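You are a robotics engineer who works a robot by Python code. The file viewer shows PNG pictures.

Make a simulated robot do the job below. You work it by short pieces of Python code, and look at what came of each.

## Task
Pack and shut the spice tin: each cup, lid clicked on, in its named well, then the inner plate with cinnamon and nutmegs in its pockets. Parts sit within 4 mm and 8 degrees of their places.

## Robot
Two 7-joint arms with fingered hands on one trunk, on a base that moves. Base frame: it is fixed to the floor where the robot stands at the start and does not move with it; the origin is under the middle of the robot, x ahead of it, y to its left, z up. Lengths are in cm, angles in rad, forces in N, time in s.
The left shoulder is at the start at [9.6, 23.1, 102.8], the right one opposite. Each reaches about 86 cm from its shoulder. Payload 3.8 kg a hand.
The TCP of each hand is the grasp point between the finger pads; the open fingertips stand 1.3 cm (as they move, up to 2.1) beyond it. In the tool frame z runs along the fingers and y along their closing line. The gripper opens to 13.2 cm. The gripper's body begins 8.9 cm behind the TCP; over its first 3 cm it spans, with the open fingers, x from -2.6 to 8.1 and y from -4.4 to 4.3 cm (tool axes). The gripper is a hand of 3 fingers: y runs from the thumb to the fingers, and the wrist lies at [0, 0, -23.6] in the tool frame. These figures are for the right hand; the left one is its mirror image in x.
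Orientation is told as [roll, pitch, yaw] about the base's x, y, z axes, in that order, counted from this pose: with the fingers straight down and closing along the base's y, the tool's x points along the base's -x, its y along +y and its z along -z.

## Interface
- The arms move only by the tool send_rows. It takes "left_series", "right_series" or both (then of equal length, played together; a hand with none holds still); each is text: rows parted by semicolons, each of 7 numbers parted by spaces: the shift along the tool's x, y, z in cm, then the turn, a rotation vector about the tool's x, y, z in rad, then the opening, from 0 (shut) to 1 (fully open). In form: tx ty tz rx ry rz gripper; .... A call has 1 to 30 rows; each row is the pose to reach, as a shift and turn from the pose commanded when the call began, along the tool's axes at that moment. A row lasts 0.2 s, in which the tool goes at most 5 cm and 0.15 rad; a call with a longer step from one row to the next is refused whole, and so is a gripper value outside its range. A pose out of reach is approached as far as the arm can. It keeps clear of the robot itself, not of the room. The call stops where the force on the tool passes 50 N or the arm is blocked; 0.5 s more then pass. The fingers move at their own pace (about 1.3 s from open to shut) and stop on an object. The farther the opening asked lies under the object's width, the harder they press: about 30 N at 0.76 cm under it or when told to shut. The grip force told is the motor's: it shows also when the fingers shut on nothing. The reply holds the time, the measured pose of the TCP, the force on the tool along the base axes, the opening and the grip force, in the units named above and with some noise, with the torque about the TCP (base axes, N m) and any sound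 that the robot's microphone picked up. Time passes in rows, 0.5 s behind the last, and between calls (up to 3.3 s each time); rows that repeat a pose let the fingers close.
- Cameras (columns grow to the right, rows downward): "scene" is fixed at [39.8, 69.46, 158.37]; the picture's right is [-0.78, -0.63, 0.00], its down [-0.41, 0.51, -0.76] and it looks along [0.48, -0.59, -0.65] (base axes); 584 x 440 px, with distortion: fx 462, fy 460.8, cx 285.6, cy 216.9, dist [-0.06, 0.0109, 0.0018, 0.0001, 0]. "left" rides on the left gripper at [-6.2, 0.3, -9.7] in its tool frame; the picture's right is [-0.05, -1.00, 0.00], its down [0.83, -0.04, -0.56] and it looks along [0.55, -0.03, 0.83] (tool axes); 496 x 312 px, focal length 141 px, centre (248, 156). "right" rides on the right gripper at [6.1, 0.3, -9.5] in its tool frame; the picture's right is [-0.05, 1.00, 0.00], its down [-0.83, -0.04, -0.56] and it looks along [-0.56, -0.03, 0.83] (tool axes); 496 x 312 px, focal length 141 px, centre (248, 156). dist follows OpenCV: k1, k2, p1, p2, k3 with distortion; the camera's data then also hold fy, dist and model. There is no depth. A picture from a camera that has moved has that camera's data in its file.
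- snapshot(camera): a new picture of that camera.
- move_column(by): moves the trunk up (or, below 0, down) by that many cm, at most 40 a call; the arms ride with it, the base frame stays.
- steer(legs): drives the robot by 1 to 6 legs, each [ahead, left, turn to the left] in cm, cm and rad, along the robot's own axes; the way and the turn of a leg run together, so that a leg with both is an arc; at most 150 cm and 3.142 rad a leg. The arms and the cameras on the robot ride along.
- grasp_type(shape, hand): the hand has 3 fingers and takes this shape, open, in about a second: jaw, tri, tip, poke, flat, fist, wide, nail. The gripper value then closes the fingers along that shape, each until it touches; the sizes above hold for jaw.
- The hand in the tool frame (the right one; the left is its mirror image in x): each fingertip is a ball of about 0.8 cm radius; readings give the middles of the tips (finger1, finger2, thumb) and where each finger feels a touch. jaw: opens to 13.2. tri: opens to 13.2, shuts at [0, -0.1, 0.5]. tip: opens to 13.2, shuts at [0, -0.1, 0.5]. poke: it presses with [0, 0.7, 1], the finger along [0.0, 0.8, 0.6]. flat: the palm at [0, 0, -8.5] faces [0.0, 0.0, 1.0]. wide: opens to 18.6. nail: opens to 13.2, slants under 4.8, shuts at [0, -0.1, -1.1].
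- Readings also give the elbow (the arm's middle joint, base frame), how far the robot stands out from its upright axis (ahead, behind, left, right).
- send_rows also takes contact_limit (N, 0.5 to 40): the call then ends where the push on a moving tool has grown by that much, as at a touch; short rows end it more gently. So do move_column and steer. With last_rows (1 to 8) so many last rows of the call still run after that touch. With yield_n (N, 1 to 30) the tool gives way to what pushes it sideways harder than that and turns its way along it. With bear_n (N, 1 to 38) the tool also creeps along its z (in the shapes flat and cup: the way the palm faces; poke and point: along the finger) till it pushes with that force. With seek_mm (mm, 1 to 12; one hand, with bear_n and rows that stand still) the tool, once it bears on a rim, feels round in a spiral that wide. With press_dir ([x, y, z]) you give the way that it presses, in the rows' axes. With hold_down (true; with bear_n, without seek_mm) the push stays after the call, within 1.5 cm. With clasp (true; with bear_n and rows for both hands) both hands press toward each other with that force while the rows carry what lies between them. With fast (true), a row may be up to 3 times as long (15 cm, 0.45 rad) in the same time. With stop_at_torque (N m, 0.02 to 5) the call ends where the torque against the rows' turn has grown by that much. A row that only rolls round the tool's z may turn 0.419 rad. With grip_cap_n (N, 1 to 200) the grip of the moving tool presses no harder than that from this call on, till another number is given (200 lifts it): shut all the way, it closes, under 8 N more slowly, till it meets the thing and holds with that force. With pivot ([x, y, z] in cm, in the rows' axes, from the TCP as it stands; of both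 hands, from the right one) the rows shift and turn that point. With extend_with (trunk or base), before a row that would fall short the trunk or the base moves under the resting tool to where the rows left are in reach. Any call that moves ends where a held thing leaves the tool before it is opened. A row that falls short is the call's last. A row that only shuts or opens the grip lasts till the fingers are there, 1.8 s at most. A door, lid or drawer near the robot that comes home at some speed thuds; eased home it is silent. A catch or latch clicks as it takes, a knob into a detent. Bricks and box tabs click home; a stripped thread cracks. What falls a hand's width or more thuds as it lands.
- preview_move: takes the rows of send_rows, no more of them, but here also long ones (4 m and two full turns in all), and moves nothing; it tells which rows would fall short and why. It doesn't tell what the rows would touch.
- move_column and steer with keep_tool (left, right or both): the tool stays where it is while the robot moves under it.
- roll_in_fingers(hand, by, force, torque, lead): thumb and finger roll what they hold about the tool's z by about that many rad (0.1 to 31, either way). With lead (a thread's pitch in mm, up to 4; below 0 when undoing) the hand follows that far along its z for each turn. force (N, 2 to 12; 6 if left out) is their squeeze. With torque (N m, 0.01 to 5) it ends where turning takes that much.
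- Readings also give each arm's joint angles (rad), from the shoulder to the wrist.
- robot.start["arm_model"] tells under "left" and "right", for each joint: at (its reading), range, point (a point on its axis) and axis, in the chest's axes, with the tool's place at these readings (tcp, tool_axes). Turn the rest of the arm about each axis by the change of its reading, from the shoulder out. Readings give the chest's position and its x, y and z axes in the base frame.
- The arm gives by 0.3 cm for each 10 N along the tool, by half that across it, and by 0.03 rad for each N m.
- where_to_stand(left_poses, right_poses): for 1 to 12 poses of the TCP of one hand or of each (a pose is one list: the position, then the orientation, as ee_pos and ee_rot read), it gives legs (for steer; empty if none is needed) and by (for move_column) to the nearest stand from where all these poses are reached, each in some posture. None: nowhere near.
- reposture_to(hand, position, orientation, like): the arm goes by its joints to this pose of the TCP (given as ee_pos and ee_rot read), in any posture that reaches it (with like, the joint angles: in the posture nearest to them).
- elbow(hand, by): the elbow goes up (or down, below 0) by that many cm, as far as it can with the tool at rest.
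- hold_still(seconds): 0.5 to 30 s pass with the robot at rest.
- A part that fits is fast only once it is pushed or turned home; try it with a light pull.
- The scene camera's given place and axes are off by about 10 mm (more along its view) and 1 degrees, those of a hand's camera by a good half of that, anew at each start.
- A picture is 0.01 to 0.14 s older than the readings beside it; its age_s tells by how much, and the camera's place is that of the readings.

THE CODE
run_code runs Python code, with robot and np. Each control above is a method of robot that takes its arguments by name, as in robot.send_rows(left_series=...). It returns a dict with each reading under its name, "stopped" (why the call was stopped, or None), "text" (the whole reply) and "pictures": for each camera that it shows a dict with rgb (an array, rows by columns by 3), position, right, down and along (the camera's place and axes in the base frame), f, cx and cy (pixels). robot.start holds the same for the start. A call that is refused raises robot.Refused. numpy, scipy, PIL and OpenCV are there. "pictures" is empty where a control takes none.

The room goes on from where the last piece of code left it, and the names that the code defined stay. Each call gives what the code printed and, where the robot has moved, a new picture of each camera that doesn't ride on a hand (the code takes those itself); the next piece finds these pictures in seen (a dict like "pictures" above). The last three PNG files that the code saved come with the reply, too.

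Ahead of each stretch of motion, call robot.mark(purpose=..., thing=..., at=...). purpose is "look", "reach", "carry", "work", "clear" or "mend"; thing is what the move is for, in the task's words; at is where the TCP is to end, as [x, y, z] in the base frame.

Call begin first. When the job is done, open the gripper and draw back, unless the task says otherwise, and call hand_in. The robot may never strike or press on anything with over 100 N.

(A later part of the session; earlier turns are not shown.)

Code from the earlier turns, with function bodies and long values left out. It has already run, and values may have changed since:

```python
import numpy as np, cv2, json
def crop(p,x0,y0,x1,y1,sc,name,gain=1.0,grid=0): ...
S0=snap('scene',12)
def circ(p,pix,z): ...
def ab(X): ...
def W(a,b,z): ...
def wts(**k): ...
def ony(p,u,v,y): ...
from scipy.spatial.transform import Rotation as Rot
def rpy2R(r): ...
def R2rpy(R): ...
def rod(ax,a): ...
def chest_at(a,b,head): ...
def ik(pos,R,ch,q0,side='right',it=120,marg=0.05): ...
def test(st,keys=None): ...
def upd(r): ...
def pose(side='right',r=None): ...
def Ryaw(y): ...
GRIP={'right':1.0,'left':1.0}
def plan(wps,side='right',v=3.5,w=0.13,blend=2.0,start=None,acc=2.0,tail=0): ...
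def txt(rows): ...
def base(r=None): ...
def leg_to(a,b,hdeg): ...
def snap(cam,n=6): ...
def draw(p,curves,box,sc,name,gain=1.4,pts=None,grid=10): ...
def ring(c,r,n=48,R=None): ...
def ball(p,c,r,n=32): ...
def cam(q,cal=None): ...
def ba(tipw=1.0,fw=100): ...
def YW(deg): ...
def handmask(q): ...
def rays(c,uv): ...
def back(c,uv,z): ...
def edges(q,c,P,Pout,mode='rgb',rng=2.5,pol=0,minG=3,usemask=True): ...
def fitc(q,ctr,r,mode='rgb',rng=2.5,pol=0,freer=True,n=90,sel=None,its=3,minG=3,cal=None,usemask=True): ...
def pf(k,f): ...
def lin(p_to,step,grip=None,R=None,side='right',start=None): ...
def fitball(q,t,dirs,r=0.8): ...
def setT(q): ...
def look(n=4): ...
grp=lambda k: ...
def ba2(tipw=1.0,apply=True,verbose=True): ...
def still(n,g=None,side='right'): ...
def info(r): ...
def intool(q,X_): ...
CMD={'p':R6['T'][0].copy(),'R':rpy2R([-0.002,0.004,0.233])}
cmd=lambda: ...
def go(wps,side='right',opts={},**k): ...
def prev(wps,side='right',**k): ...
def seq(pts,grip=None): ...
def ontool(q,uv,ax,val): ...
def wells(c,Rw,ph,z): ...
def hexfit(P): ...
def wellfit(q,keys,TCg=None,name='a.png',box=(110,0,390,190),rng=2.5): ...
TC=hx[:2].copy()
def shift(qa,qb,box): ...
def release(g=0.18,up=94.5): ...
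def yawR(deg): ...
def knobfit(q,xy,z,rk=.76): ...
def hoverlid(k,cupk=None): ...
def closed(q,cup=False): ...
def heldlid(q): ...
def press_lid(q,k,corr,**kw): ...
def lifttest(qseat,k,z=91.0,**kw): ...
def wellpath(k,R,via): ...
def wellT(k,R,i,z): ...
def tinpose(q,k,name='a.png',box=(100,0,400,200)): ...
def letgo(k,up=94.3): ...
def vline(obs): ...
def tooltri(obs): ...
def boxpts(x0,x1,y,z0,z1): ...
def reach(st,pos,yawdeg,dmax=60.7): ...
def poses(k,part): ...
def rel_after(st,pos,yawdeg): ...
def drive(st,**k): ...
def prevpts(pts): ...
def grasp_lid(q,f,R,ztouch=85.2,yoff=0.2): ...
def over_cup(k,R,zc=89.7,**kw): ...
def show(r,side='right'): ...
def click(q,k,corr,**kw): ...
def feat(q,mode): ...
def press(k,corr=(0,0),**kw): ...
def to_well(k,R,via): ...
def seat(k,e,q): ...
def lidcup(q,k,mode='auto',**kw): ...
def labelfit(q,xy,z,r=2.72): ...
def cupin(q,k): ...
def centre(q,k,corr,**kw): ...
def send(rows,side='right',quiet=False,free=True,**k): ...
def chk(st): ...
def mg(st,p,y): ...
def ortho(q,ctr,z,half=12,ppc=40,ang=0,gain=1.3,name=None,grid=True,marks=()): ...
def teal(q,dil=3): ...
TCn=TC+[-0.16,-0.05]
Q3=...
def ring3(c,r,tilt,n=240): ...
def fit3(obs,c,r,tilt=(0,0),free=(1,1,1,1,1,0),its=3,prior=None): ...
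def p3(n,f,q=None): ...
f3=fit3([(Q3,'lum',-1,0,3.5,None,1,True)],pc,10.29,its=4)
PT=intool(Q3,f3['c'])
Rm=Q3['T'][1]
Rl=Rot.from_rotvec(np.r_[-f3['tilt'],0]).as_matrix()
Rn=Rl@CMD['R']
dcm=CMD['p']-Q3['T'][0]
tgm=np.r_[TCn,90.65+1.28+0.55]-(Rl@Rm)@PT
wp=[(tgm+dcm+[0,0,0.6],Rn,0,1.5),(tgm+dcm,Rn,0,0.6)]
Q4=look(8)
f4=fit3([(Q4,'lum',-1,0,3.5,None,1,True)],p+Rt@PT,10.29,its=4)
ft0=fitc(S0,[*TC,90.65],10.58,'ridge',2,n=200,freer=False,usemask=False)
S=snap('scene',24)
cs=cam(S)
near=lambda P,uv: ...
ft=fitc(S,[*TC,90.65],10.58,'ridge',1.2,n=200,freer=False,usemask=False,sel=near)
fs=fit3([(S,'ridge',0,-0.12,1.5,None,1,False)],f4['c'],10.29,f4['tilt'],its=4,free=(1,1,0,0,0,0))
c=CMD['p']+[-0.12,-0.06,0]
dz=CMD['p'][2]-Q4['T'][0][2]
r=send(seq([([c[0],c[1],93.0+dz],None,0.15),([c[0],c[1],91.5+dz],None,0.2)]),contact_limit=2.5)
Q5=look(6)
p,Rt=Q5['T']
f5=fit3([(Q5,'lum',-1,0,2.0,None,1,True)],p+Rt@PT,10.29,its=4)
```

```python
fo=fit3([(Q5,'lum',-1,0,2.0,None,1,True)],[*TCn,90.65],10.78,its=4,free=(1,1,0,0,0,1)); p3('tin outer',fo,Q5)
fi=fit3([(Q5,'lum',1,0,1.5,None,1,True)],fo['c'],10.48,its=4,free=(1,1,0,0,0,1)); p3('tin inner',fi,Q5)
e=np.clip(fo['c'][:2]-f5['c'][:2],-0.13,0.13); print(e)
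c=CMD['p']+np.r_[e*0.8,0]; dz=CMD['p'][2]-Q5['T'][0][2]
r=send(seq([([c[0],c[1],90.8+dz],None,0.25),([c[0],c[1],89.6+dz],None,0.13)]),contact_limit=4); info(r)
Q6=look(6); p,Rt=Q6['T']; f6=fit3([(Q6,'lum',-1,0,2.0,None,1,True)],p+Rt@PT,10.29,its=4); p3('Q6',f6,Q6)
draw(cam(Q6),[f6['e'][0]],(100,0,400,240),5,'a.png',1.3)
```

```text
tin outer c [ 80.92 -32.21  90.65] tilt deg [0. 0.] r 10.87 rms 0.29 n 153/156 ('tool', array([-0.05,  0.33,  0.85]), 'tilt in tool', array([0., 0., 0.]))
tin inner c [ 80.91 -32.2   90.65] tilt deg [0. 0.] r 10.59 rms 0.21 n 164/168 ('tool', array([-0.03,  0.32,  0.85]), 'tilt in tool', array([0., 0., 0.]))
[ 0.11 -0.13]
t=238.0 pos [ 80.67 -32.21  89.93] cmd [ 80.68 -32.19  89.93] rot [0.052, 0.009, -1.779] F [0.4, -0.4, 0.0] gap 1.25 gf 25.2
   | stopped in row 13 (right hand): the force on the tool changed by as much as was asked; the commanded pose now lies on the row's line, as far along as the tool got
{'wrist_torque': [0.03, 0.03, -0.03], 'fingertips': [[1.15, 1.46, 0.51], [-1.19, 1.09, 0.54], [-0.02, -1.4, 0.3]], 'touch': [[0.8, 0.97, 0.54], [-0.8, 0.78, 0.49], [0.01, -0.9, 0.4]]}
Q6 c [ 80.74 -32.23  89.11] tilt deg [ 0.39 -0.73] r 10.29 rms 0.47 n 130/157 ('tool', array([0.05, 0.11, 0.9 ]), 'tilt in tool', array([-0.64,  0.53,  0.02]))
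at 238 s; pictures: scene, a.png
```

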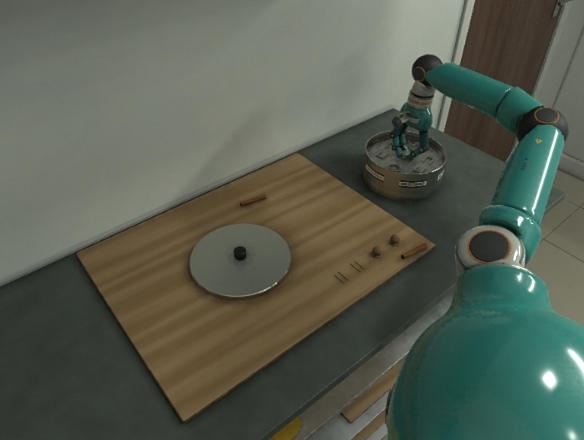

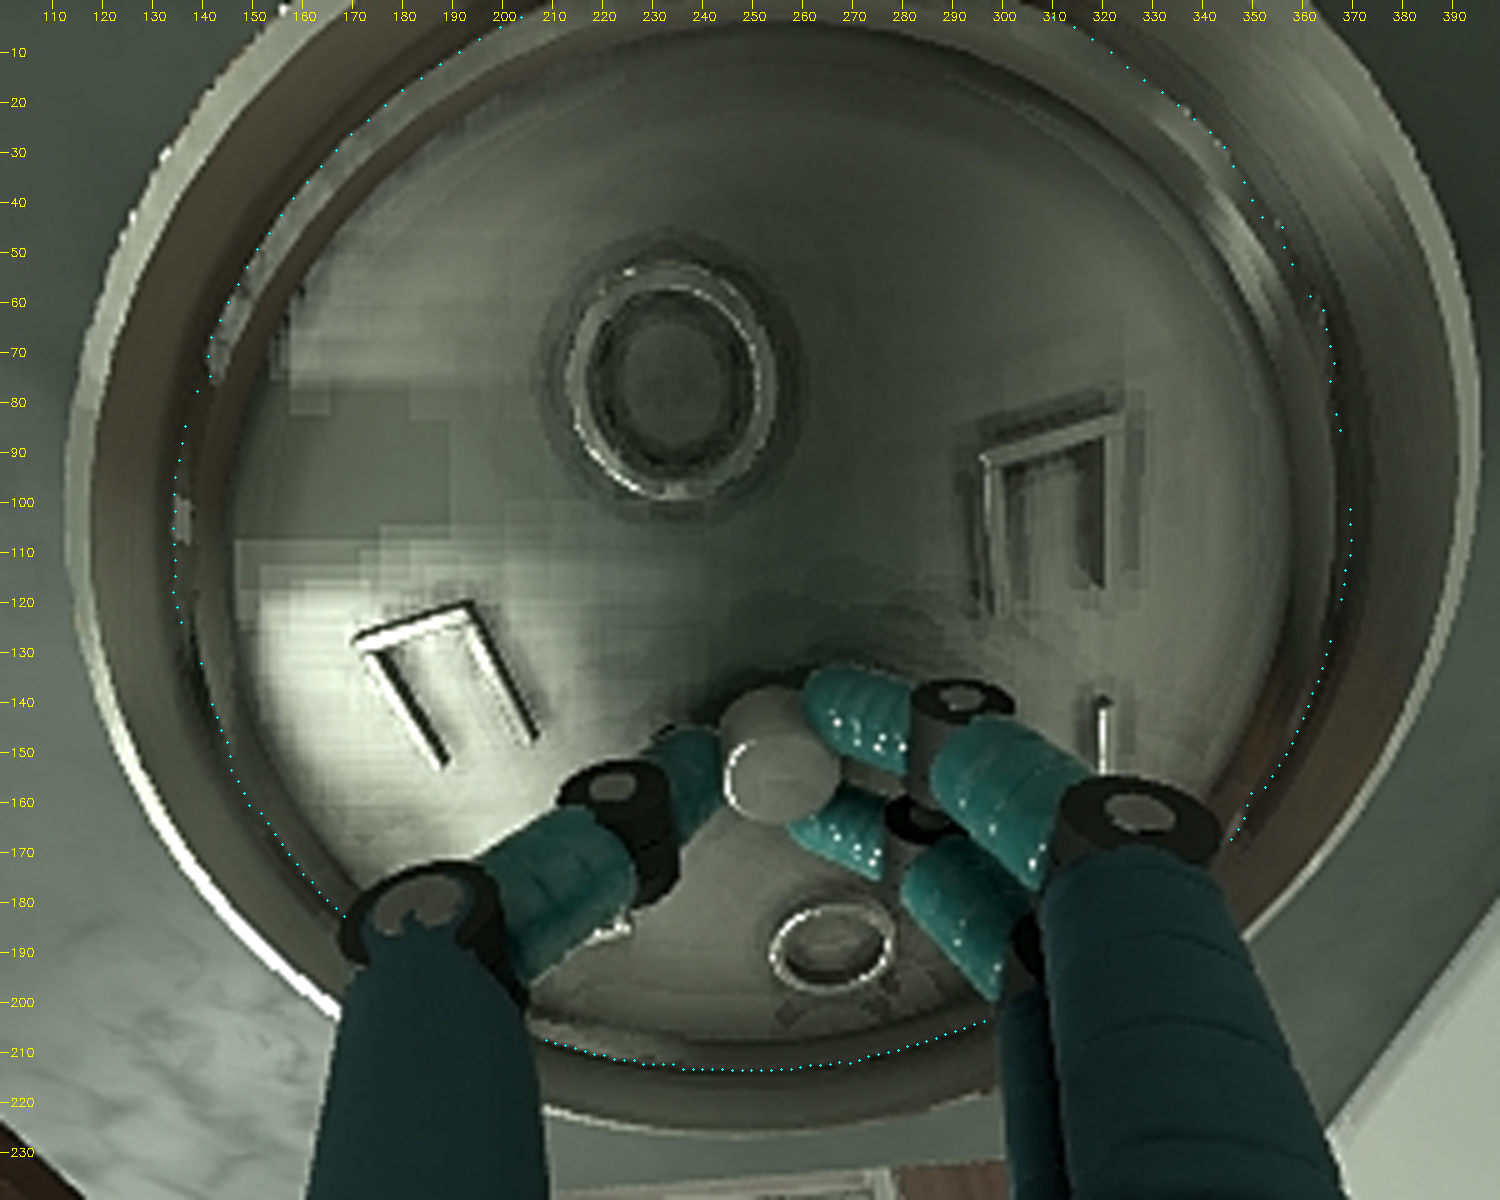

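```python
robot.mark(purpose='clear',thing='inner plate in the tin',at=[CMD['p'][0],CMD['p'][1],95.5])
r=send(still(1,0.25),quiet=True); c=CMD['p'].copy(); R=yawR(-102)
r=go([([c[0],c[1],92.5],None,0.25,1.5),([c[0]+0.5,c[1]+1.5,95.5],R,0.25)],v=2.5,acc=1.5,tail=1)
QPL=look(12); crop(QPL,100,0,400,240,5,'a.png',1.5); ortho(QPL,TCn,88.6,12,45,-89.7,1.6,'b.png');
```

```text
t=241.1 pos [ 81.17 -30.71  95.54] cmd [ 81.17 -30.7   95.51] rot [0.004, -0.002, -1.777] F [1.2, -0.6, 0.0] gap 3.26 gf 0.0
at 241 s; pictures: scene, a.png, b.png
```

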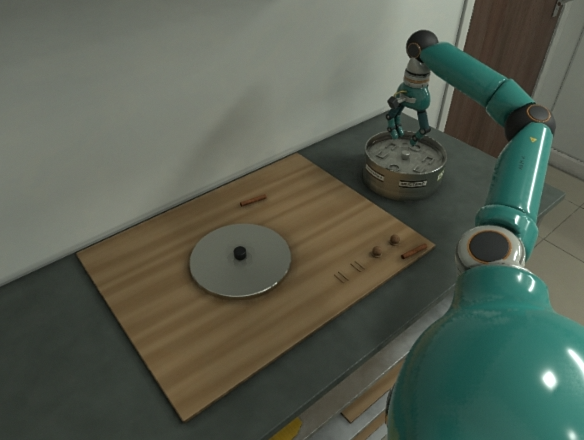

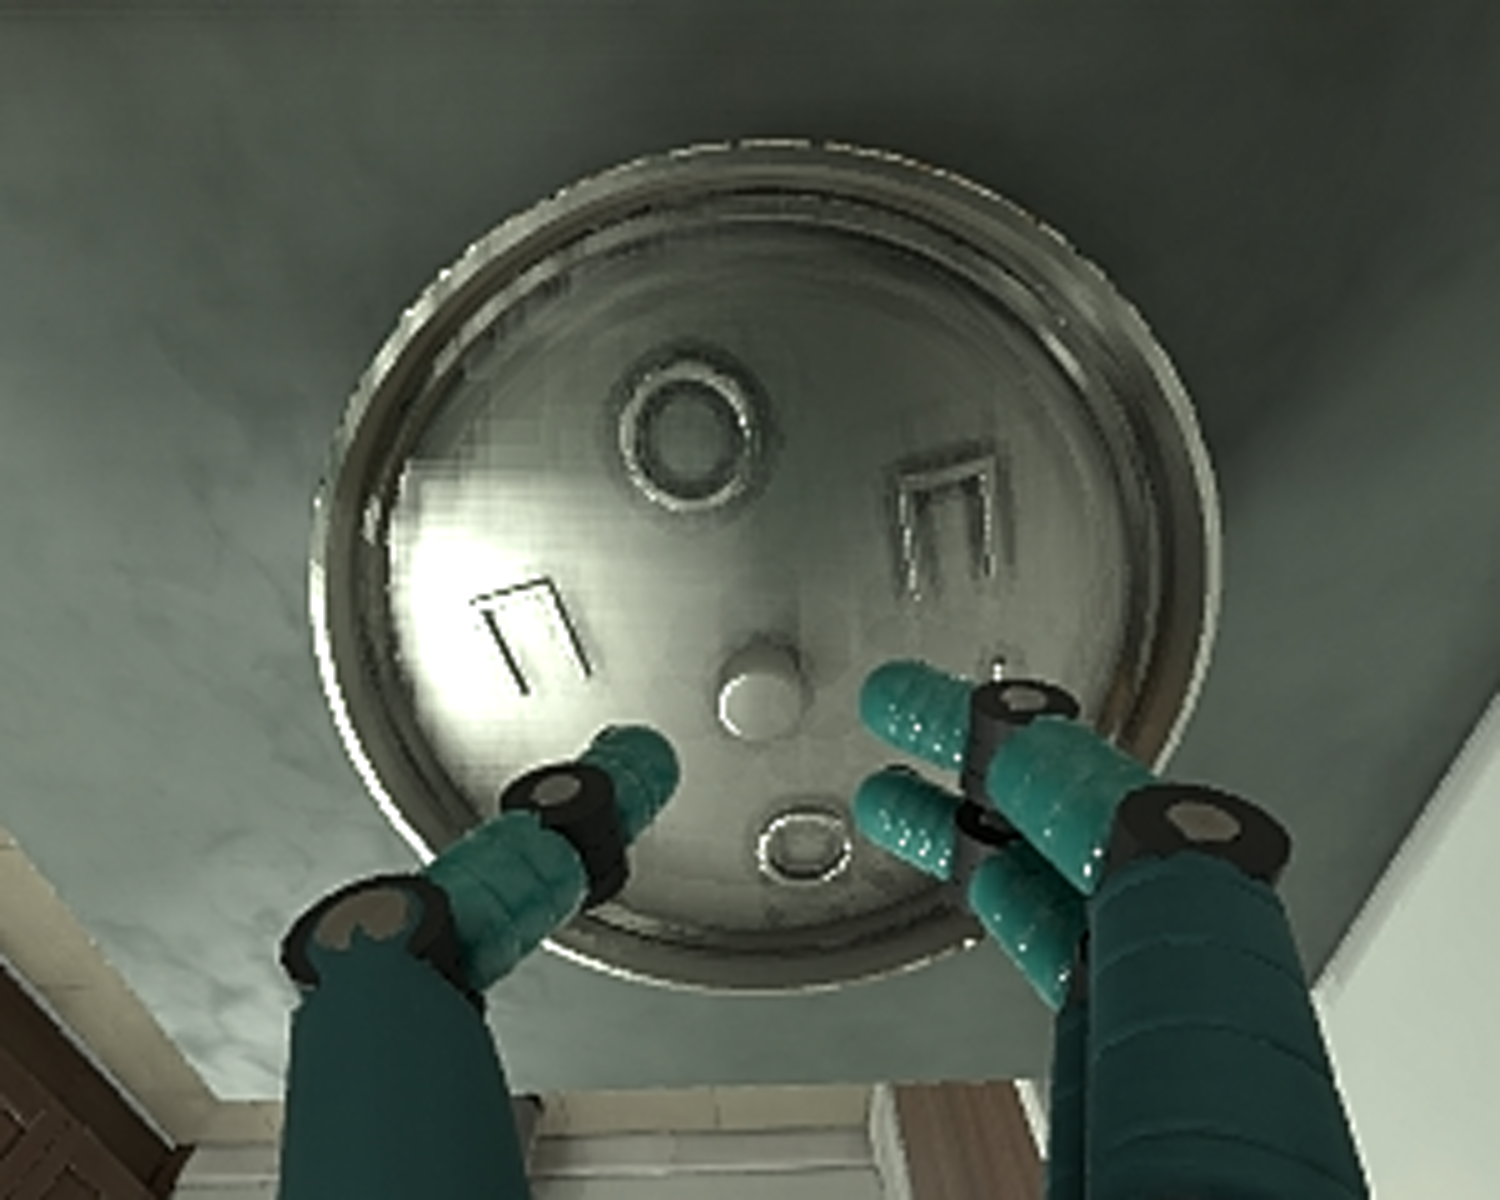

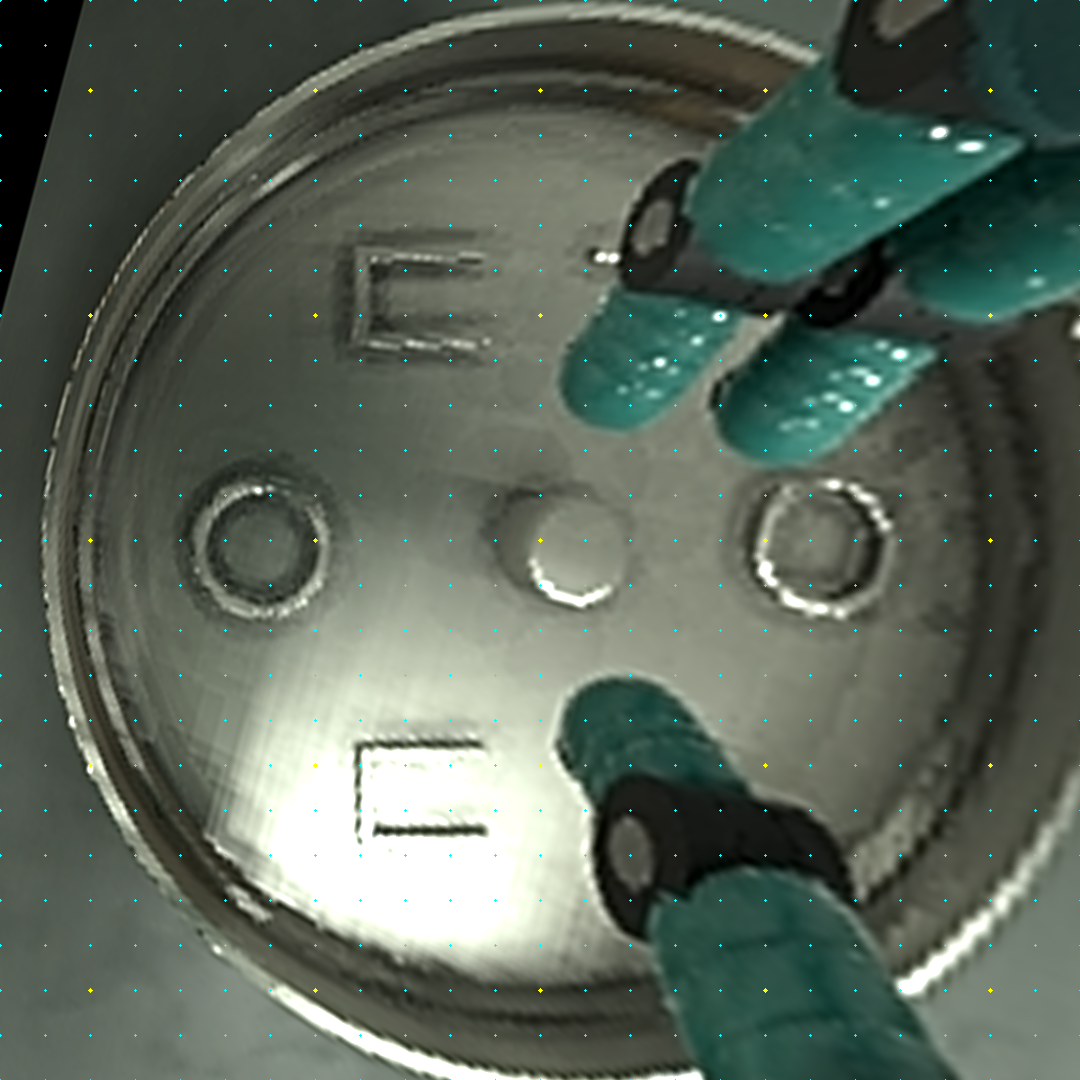

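```python
PC=np.array([80.72,-32.12]); PA=-89.7
ST2=np.array([104.89,2.18]); R=yawR(68.2-180)
robot.mark(purpose='reach',thing='cinnamon stick',at=[ST2[0],ST2[1],83.2])
wp=[((89,-19.5,95.0),yawR(-106),0.5),(np.r_[ST2+[-1.2,-1.5],88.8],R,0.17),(np.r_[ST2,86.6],R,0.17,1.5)]
rr=prev(wp,v=3.0)
if 'every row is in reach' in rr['text']:
    r=upd(robot.grasp_type(shape='nail',hand='right')); GRIP['right']=1.0; print(r['text'])
    r=go(wp,v=3.0,tail=1); info(r); print(r['right_joint angles'])
    Q1=look(8); crop(Q1,130,60,380,260,6,'a.png',1.4); S=snap('scene',8); crop(S,200,130,310,230,11,'b.png',1.5)
```

```text
17 rows: every row is in reach
time: 242.0
left_ee_pos: [36.45, 62.61, 22.71]
left_ee_rot: [-0.001, 0.002, 1.69]
left_ft_force: [-0.3, 0.2, 0.7]
left_wrist_torque: [0.01, 0.02, -0.01]
left_finger_gap: 4.02
left_grip_force: 0.0
left_shape: jaw
left_fingertips: [[-1.17, 2.7, 0.52], [1.18, 2.75, 0.44], [-0.01, -2.87, 0.34]]
left_joint angles: [0.208, 0.656, -0.799, 1.192, -2.857, 0.508, 0.712]
left_elbow: [25.85, 68.9, 73.89]
right_ee_pos: [81.17, -30.71, 95.51]
right_ee_rot: [0.002, -0.002, -1.777]
right_ft_force: [-0.4, 0.5, -0.2]
right_wrist_torque: [0.03, -0.01, 0.0]
right_finger_gap: 13.16
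right_grip_force: 0.2
right_shape: nail
right_fingertips: [[1.17, 7.25, 0.58], [-1.25, 7.24, 0.62], [-0.05, -7.41, 0.48]]
right_joint angles: [1.887, 2.126, -1.229, 1.285, 1.831, -1.796, 0.066]
right_elbow: [52.85, -23.78, 111.85]
trunk travel left (down, up): [-31.2, 17.0]
robot x, y, heading: [32.42, 27.44, 0.19]
stands out: [44.6, 28.7, 49.6, 71.3]
chest position: [38.17, 28.52, 101.26]
chest axes: [[0.8347, 0.1605, -0.5269], [-0.1888, 0.982, 0.0], [0.5174, 0.0995, 0.8499]]
stops so far: 1
t=245.8 pos [104.84   2.28  86.51] cmd [104.86   2.24  86.55] rot [0.003, -0.004, -1.948] F [0.4, 0.1, -0.2] gap 2.31 gf 0.1
{'wrist_torque': [0.01, 0.0, 0.03], 'fingertips': [[1.14, 1.9, -1.13], [-1.18, 1.87, -1.14], [0.07, -1.97, -1.19]]}
[2.005, 1.155, -1.185, 0.908, 1.576, -1.726, 0.784]
at 246 s; pictures: scene, a.png, b.png
```

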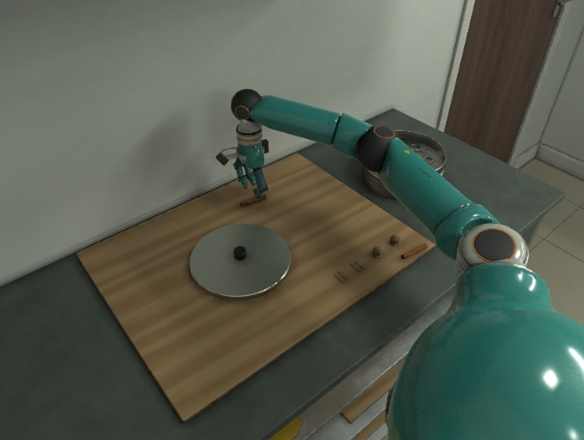

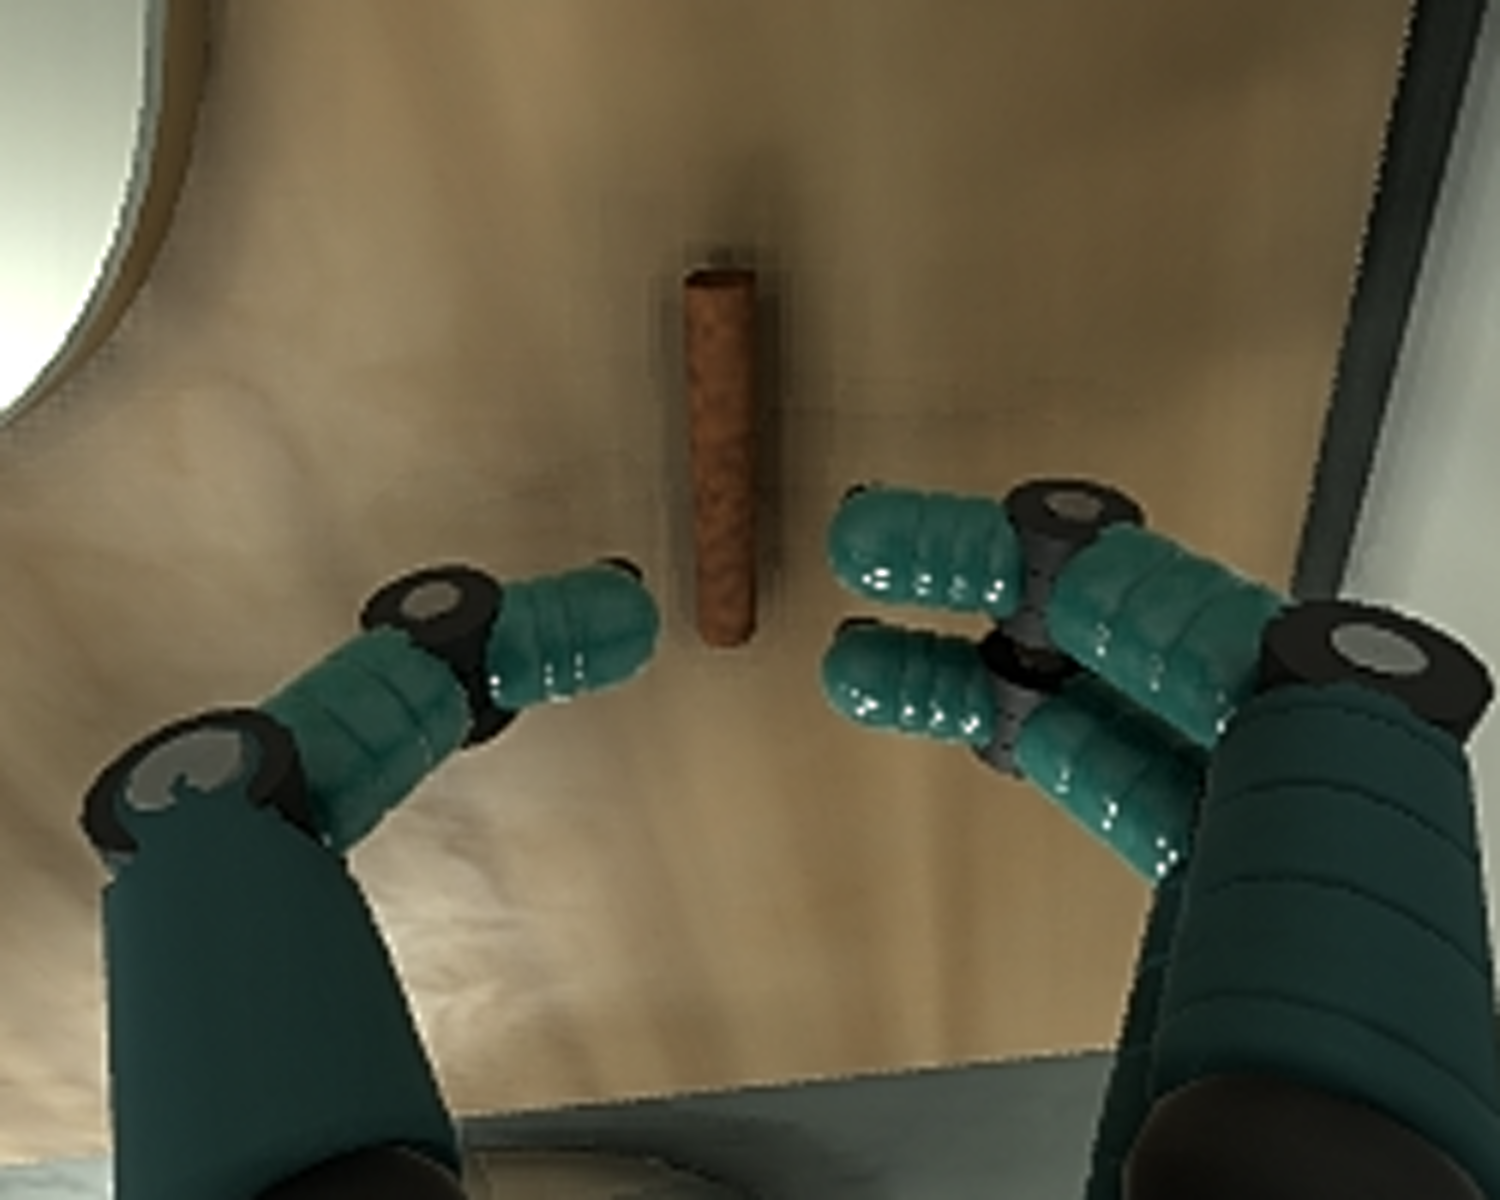

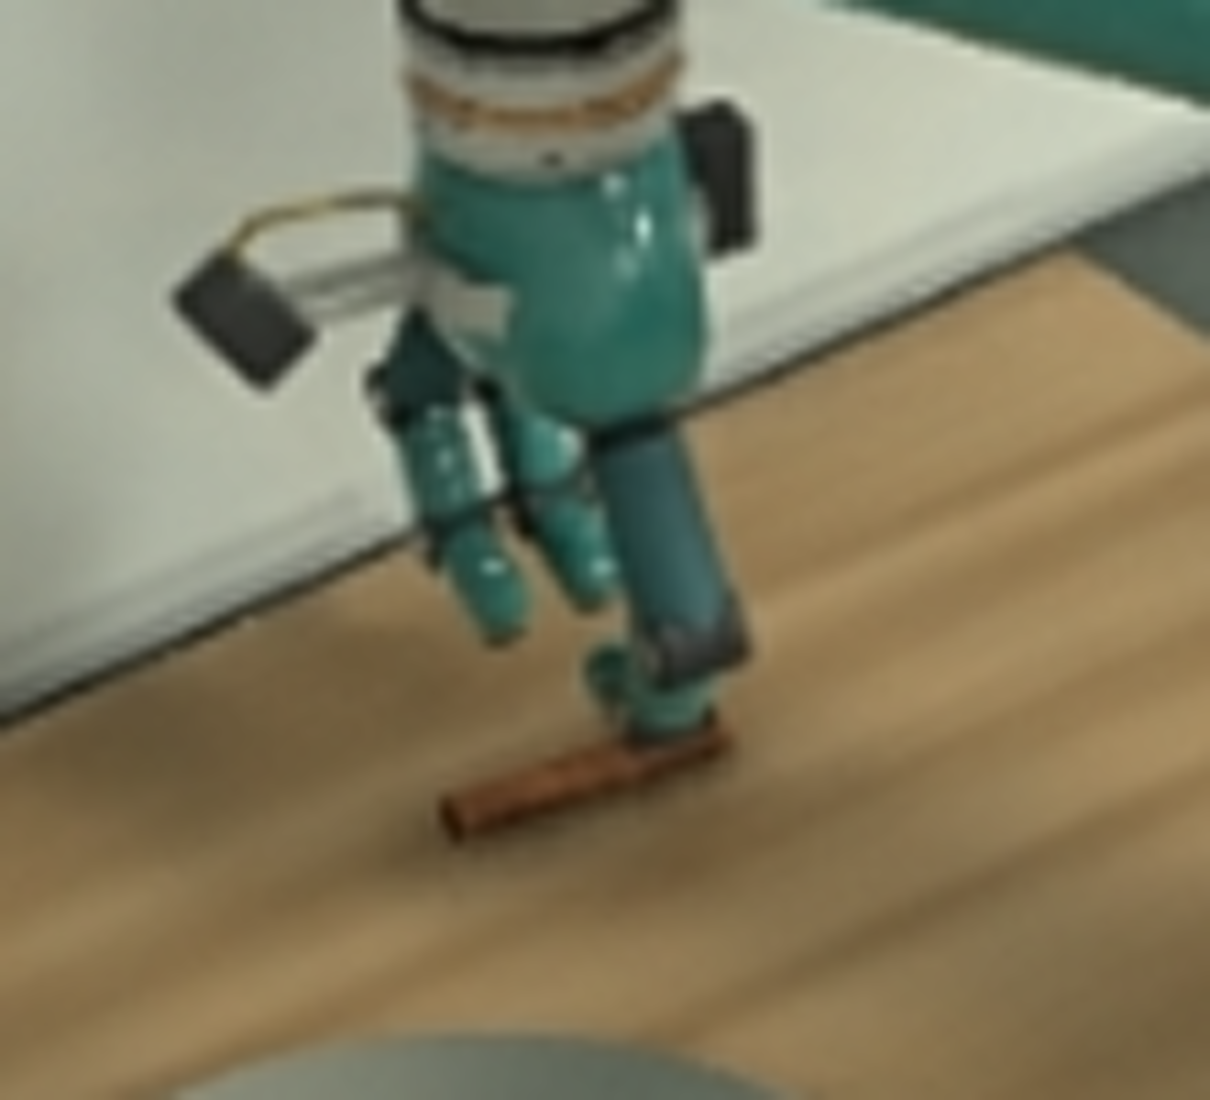

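```python
def onx(q,uv,x):
    c=cam(q); p,Rt=q['T']; B=back(c,np.atleast_2d(uv),80.0); o=Rt.T@(c['position']-p); D=(B-c['position'])@Rt; t=(x-o[0])/D[:,0]; return o+D*t[:,None]
px=lambda X,Y:(X/6+130-0.42,Y/6+60-0.42)
print('f1 DIP',onx(Q1,px(1075,503),2.1),'PIP',onx(Q1,px(1380,650),2.2),'tip',onx(Q1,px(885,545),1.2))
print('th DIP',onx(Q1,px(432,600),0.9),'PIP',onx(Q1,px(190,770),1.05),'tip',onx(Q1,px(605,625),0))
print('DIP width',onx(Q1,[px(1005,510),px(1143,515)],2.1),'PIP width',onx(Q1,[px(1265,650),px(1490,680)],2.2))
print('th DIP width',onx(Q1,[px(362,610),px(500,590)],0.9),'PIP',onx(Q1,[px(85,815),px(295,750)],1.05))
print('nail f1',onx(Q1,px(853,489),1.7),'nail th',onx(Q1,px(632,563),0.5))
def stickfit(q,ctr,ang,z,L=7.25,rad=0.55,name=None,half=(5.5,2.0)):
    """side edges and ends of a stick in a top view at its axis' height"""
    ppc=40; im=ortho(q,ctr,z,half,ppc,ang,1.0,grid=False)[...,::-1].astype(float)
    return im
im=ortho(Q1,ST2,83.35,(6,2.5),100,68.2,1.6,'a.png')
```

```text
f1 DIP [[ 2.1   3.95 -1.89]] PIP [[ 2.2   5.56 -4.87]] tip [[ 1.2   1.87 -1.24]]
th DIP [[ 0.9  -4.11 -1.68]] PIP [[ 1.05 -5.71 -4.73]] tip [[ 0.   -1.98 -1.17]]
DIP width [[ 2.1   3.09 -1.99]
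 [ 2.1   4.6  -2.23]] PIP width [[ 2.2   4.59 -4.81]
 [ 2.2   6.19 -5.3 ]]
th DIP width [[ 0.9  -4.98 -1.84]
 [ 0.9  -3.24 -1.51]] PIP [[ 1.05 -6.45 -5.27]
 [ 1.05 -4.72 -4.5 ]]
nail f1 [[ 1.7   1.52 -0.59]] nail th [[ 0.5  -1.61 -0.36]]
at 246 s; pictures: a.png
```

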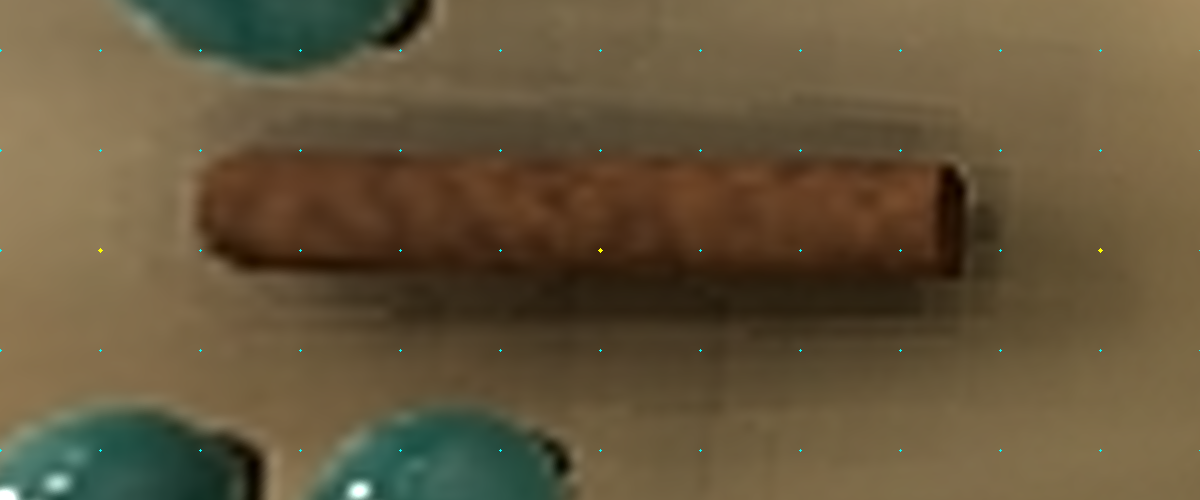

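```python
a=np.radians(68.2); ex=np.array([np.cos(a),np.sin(a)]); ey=np.array([-ex[1],ex[0]])
SC=ST2-0.02*ex+0.365*ey; p,Rt=Q1['T']; print(SC,intool(Q1,np.r_[SC,83.35]), np.degrees(np.arctan2(Rt[1,0],Rt[0,0])))
ym=np.degrees(np.arctan2(Rt[1,0],Rt[0,0])); Rg=Rot.from_euler('z',np.radians(67.1-ym)).as_matrix()@CMD['R']
d=SC-(p+Rt@[0,-0.04,3.5])[:2]; t=np.r_[CMD['p'][:2]+d,CMD['p'][2]+(83.15-p[2])]
r=go([(t+[0,0,1.2],Rg,None,1.2),(t,Rg,None,0.8)],acc=1.5)
r=send(still(3),bear_n=3); info(r)
Q2=look(4); print(Q2['T'][0]); crop(Q2,170,80,340,220,8,'a.png',1.5)
```

```text
[104.54   2.3 ] [ 0.05 -0.27  3.13] 68.44104912371866
t=247.2 pos [104.75   2.3   83.13] cmd [104.69   2.35  83.18] rot [0.005, -0.004, -1.969] F [-0.4, -0.2, -0.4] gap 2.27 gf 0.0
t=248.2 pos [104.75   2.33  82.84] cmd [104.69   2.35  82.84] rot [0.005, -0.004, -1.969] F [0.34, 0.2, 0.09] gap 2.27 gf 0.0
{'mean force': [0.34, 0.2, 0.09], 'wrist_torque': [0.0, -0.01, -0.02], 'fingertips': [[1.24, 1.99, -1.14], [-1.18, 1.87, -1.14], [0.07, -1.97, -1.19]]}
[104.65   2.24  82.84]
at 248 s; pictures: scene, a.png
```

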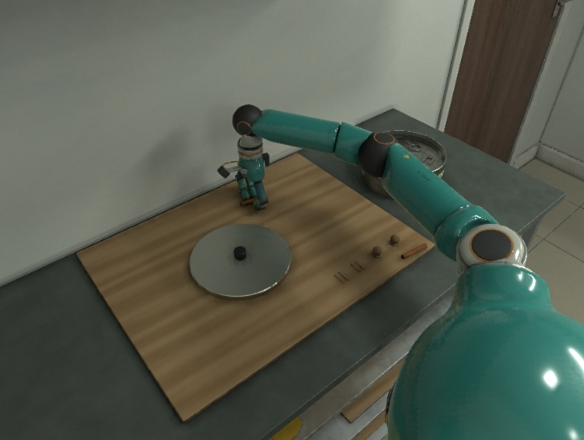

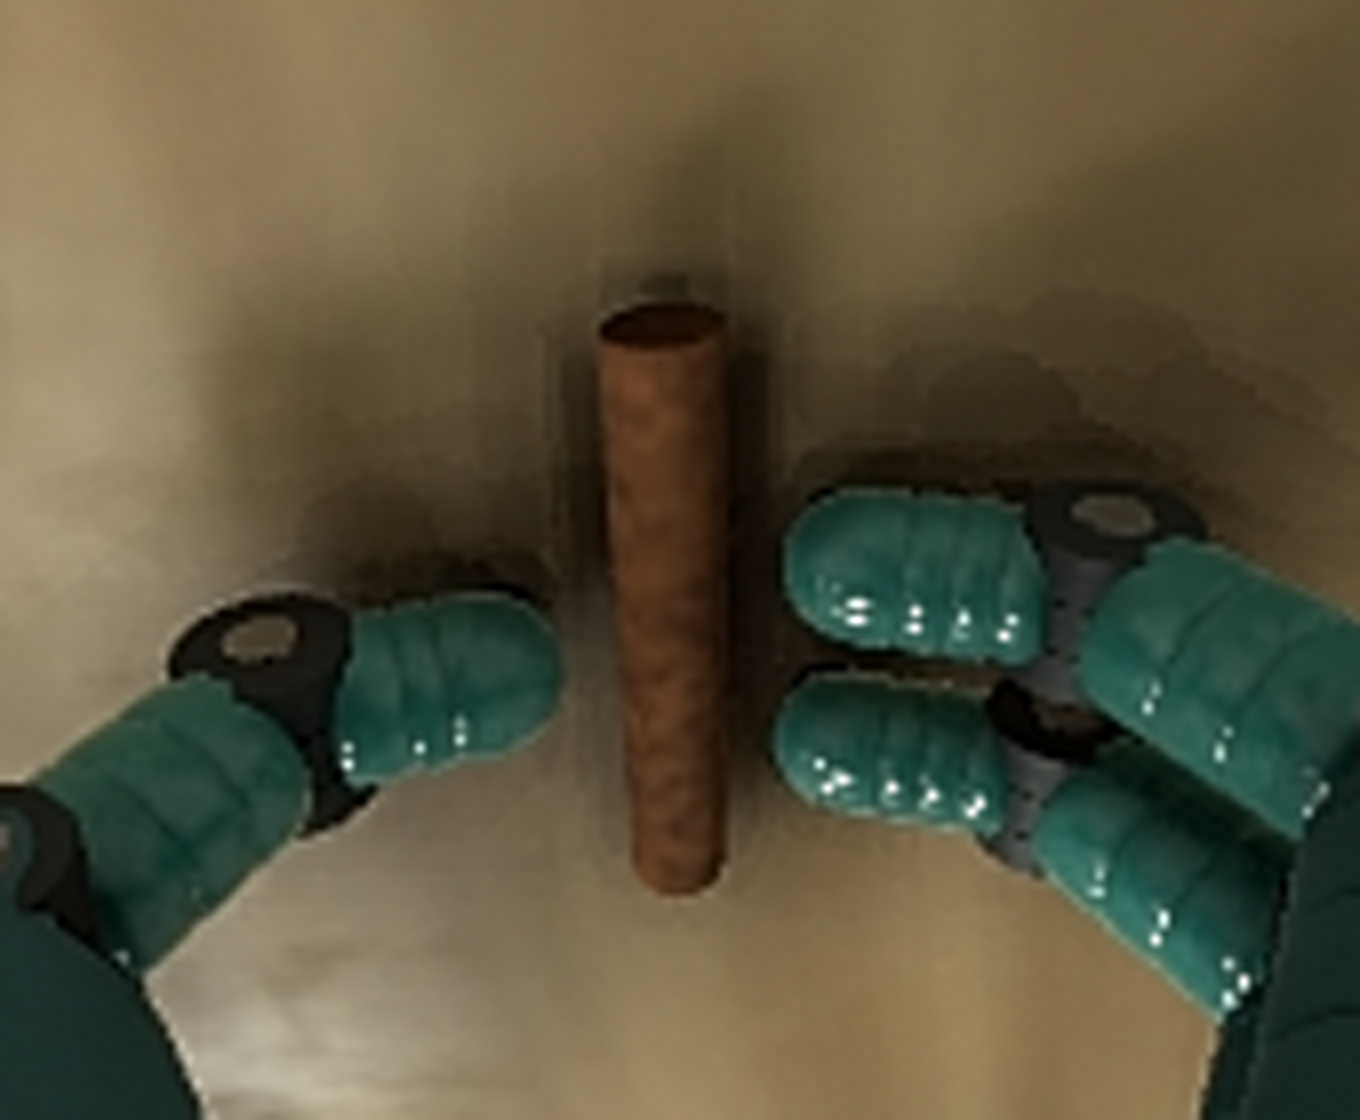

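```python
r=send(np.vstack([still(4),still(5,0.0)]),bear_n=3,grip_cap_n=5); info(r)
if r['right_grip_force']<3.5: r=send(still(1,0.0)); info(r)
Q3=look(6); print(Q3['T'][0]); crop(Q3,170,80,340,220,8,'a.png',1.5)
```

```text
t=250.3 pos [104.71   2.31  82.74] cmd [104.69   2.35  82.66] rot [0.002, -0.003, -1.969] F [-0.05, -0.07, 2.69] gap 0.96 gf 5.0
{'mean force': [-0.05, -0.07, 2.69], 'wrist_torque': [-0.04, -0.01, 0.03], 'fingertips': [[1.2, 1.24, -1.16], [-1.18, 1.1, -1.12], [-0.03, -1.42, -1.29]], 'touch': [[1.29, 0.6, -0.96], [-1.09, 0.68, -0.72], [0.0, -0.95, -0.94]]}
[104.65   2.28  82.72]
at 250 s; pictures: scene, a.png
```

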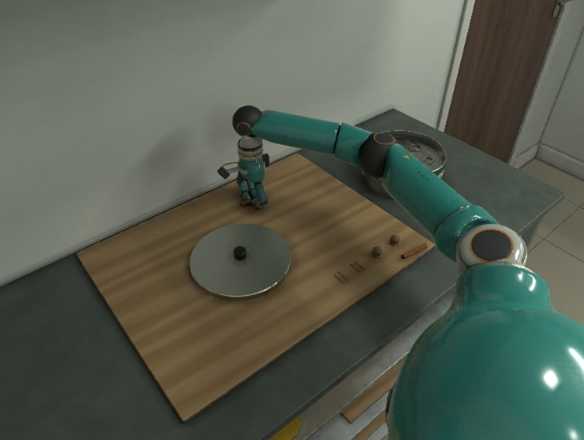

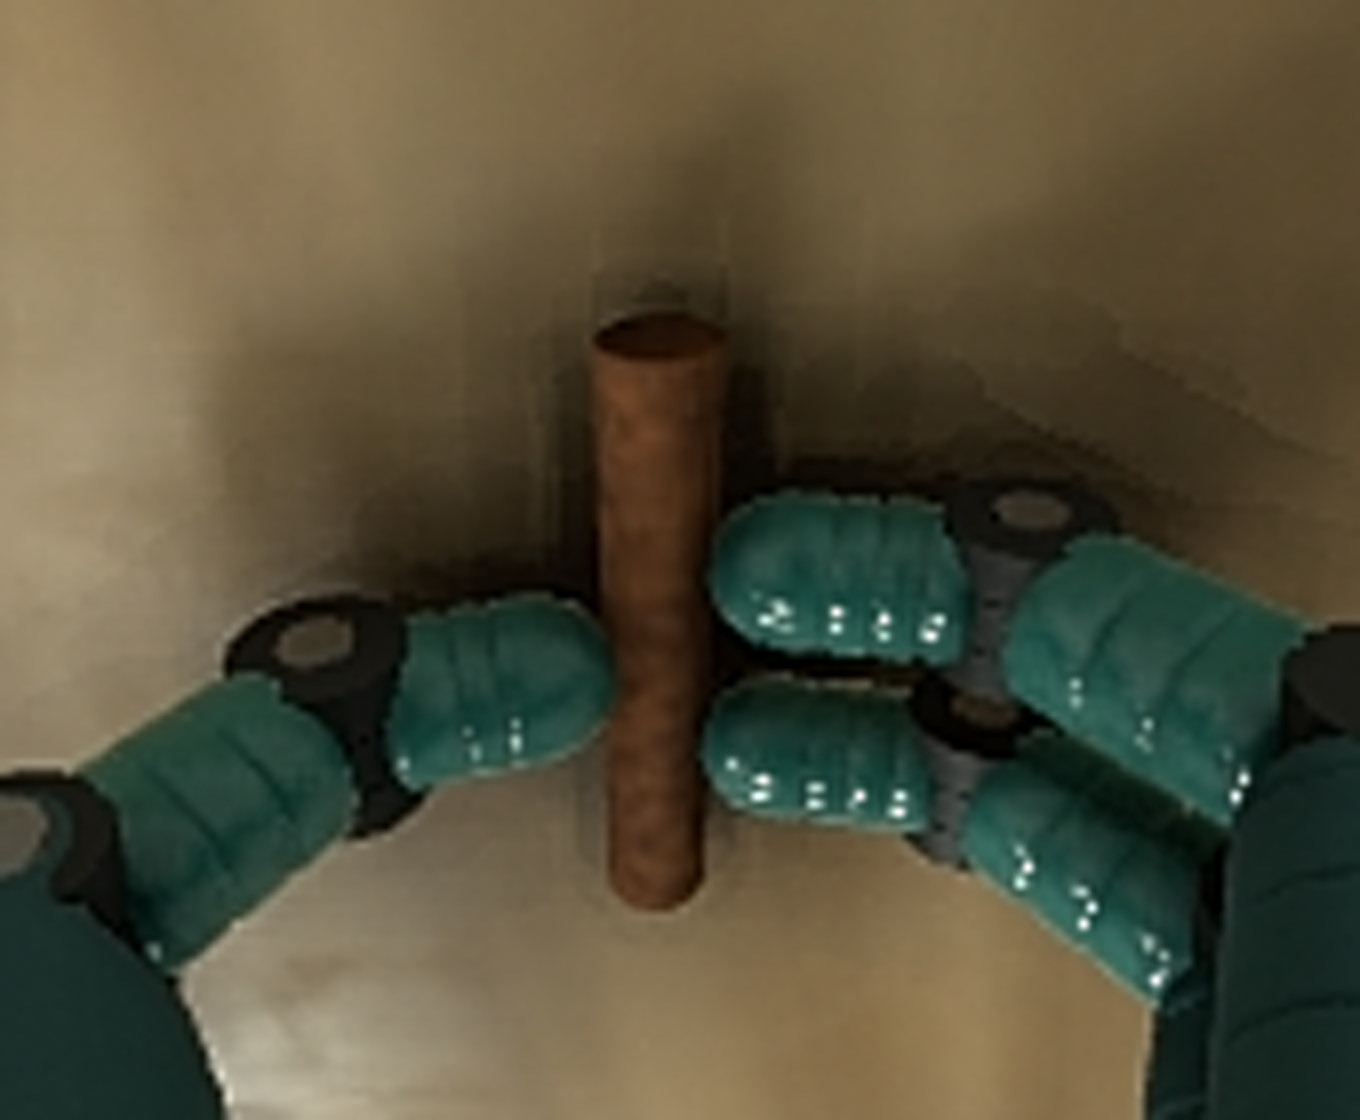

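```python
a=np.radians(PA); PEX=np.array([np.cos(a),np.sin(a)]); PEY=np.array([-PEX[1],PEX[0]])
PK={'sA':PC+5.41*PEY,'sB':PC-5.41*PEY,'nA':PC+6.24*PEX,'nB':PC-6.24*PEX}; print(PK)
robot.mark(purpose='carry',thing='cinnamon stick to its pocket',at=[PK['sA'][0],PK['sA'][1],88.8])
r=send([[0,0,-0.4,0,0,0,0],[0,0,-1.2,0,0,0,0],[0,0,-2.0,0,0,0,0],[0,0,-2.6,0,0,0,0]]); info(r)
Q4=look(8); print(Q4['T'][0]); crop(Q4,170,80,340,220,8,'a.png',1.5)
```

```text
{'sA': array([ 86.13, -32.09]), 'sB': array([ 75.31, -32.15]), 'nA': array([ 80.75, -38.36]), 'nB': array([ 80.69, -25.88])}
t=251.5 pos [104.64   2.22  85.09] cmd [104.67   2.3   85.2 ] rot [0.004, -0.005, -1.97] F [1.0, 0.3, 0.0] gap 0.9 gf 5.2
{'wrist_torque': [0.0, 0.0, 0.0], 'fingertips': [[1.26, 1.09, -1.11], [-1.18, 1.1, -1.12], [0.03, -1.36, -1.16]], 'touch': [[1.14, 0.51, -1.01], [-1.02, 0.43, -1.0], [0.04, -0.67, -1.17]]}
[104.62   2.19  85.13]
at 252 s; pictures: scene, a.png
```

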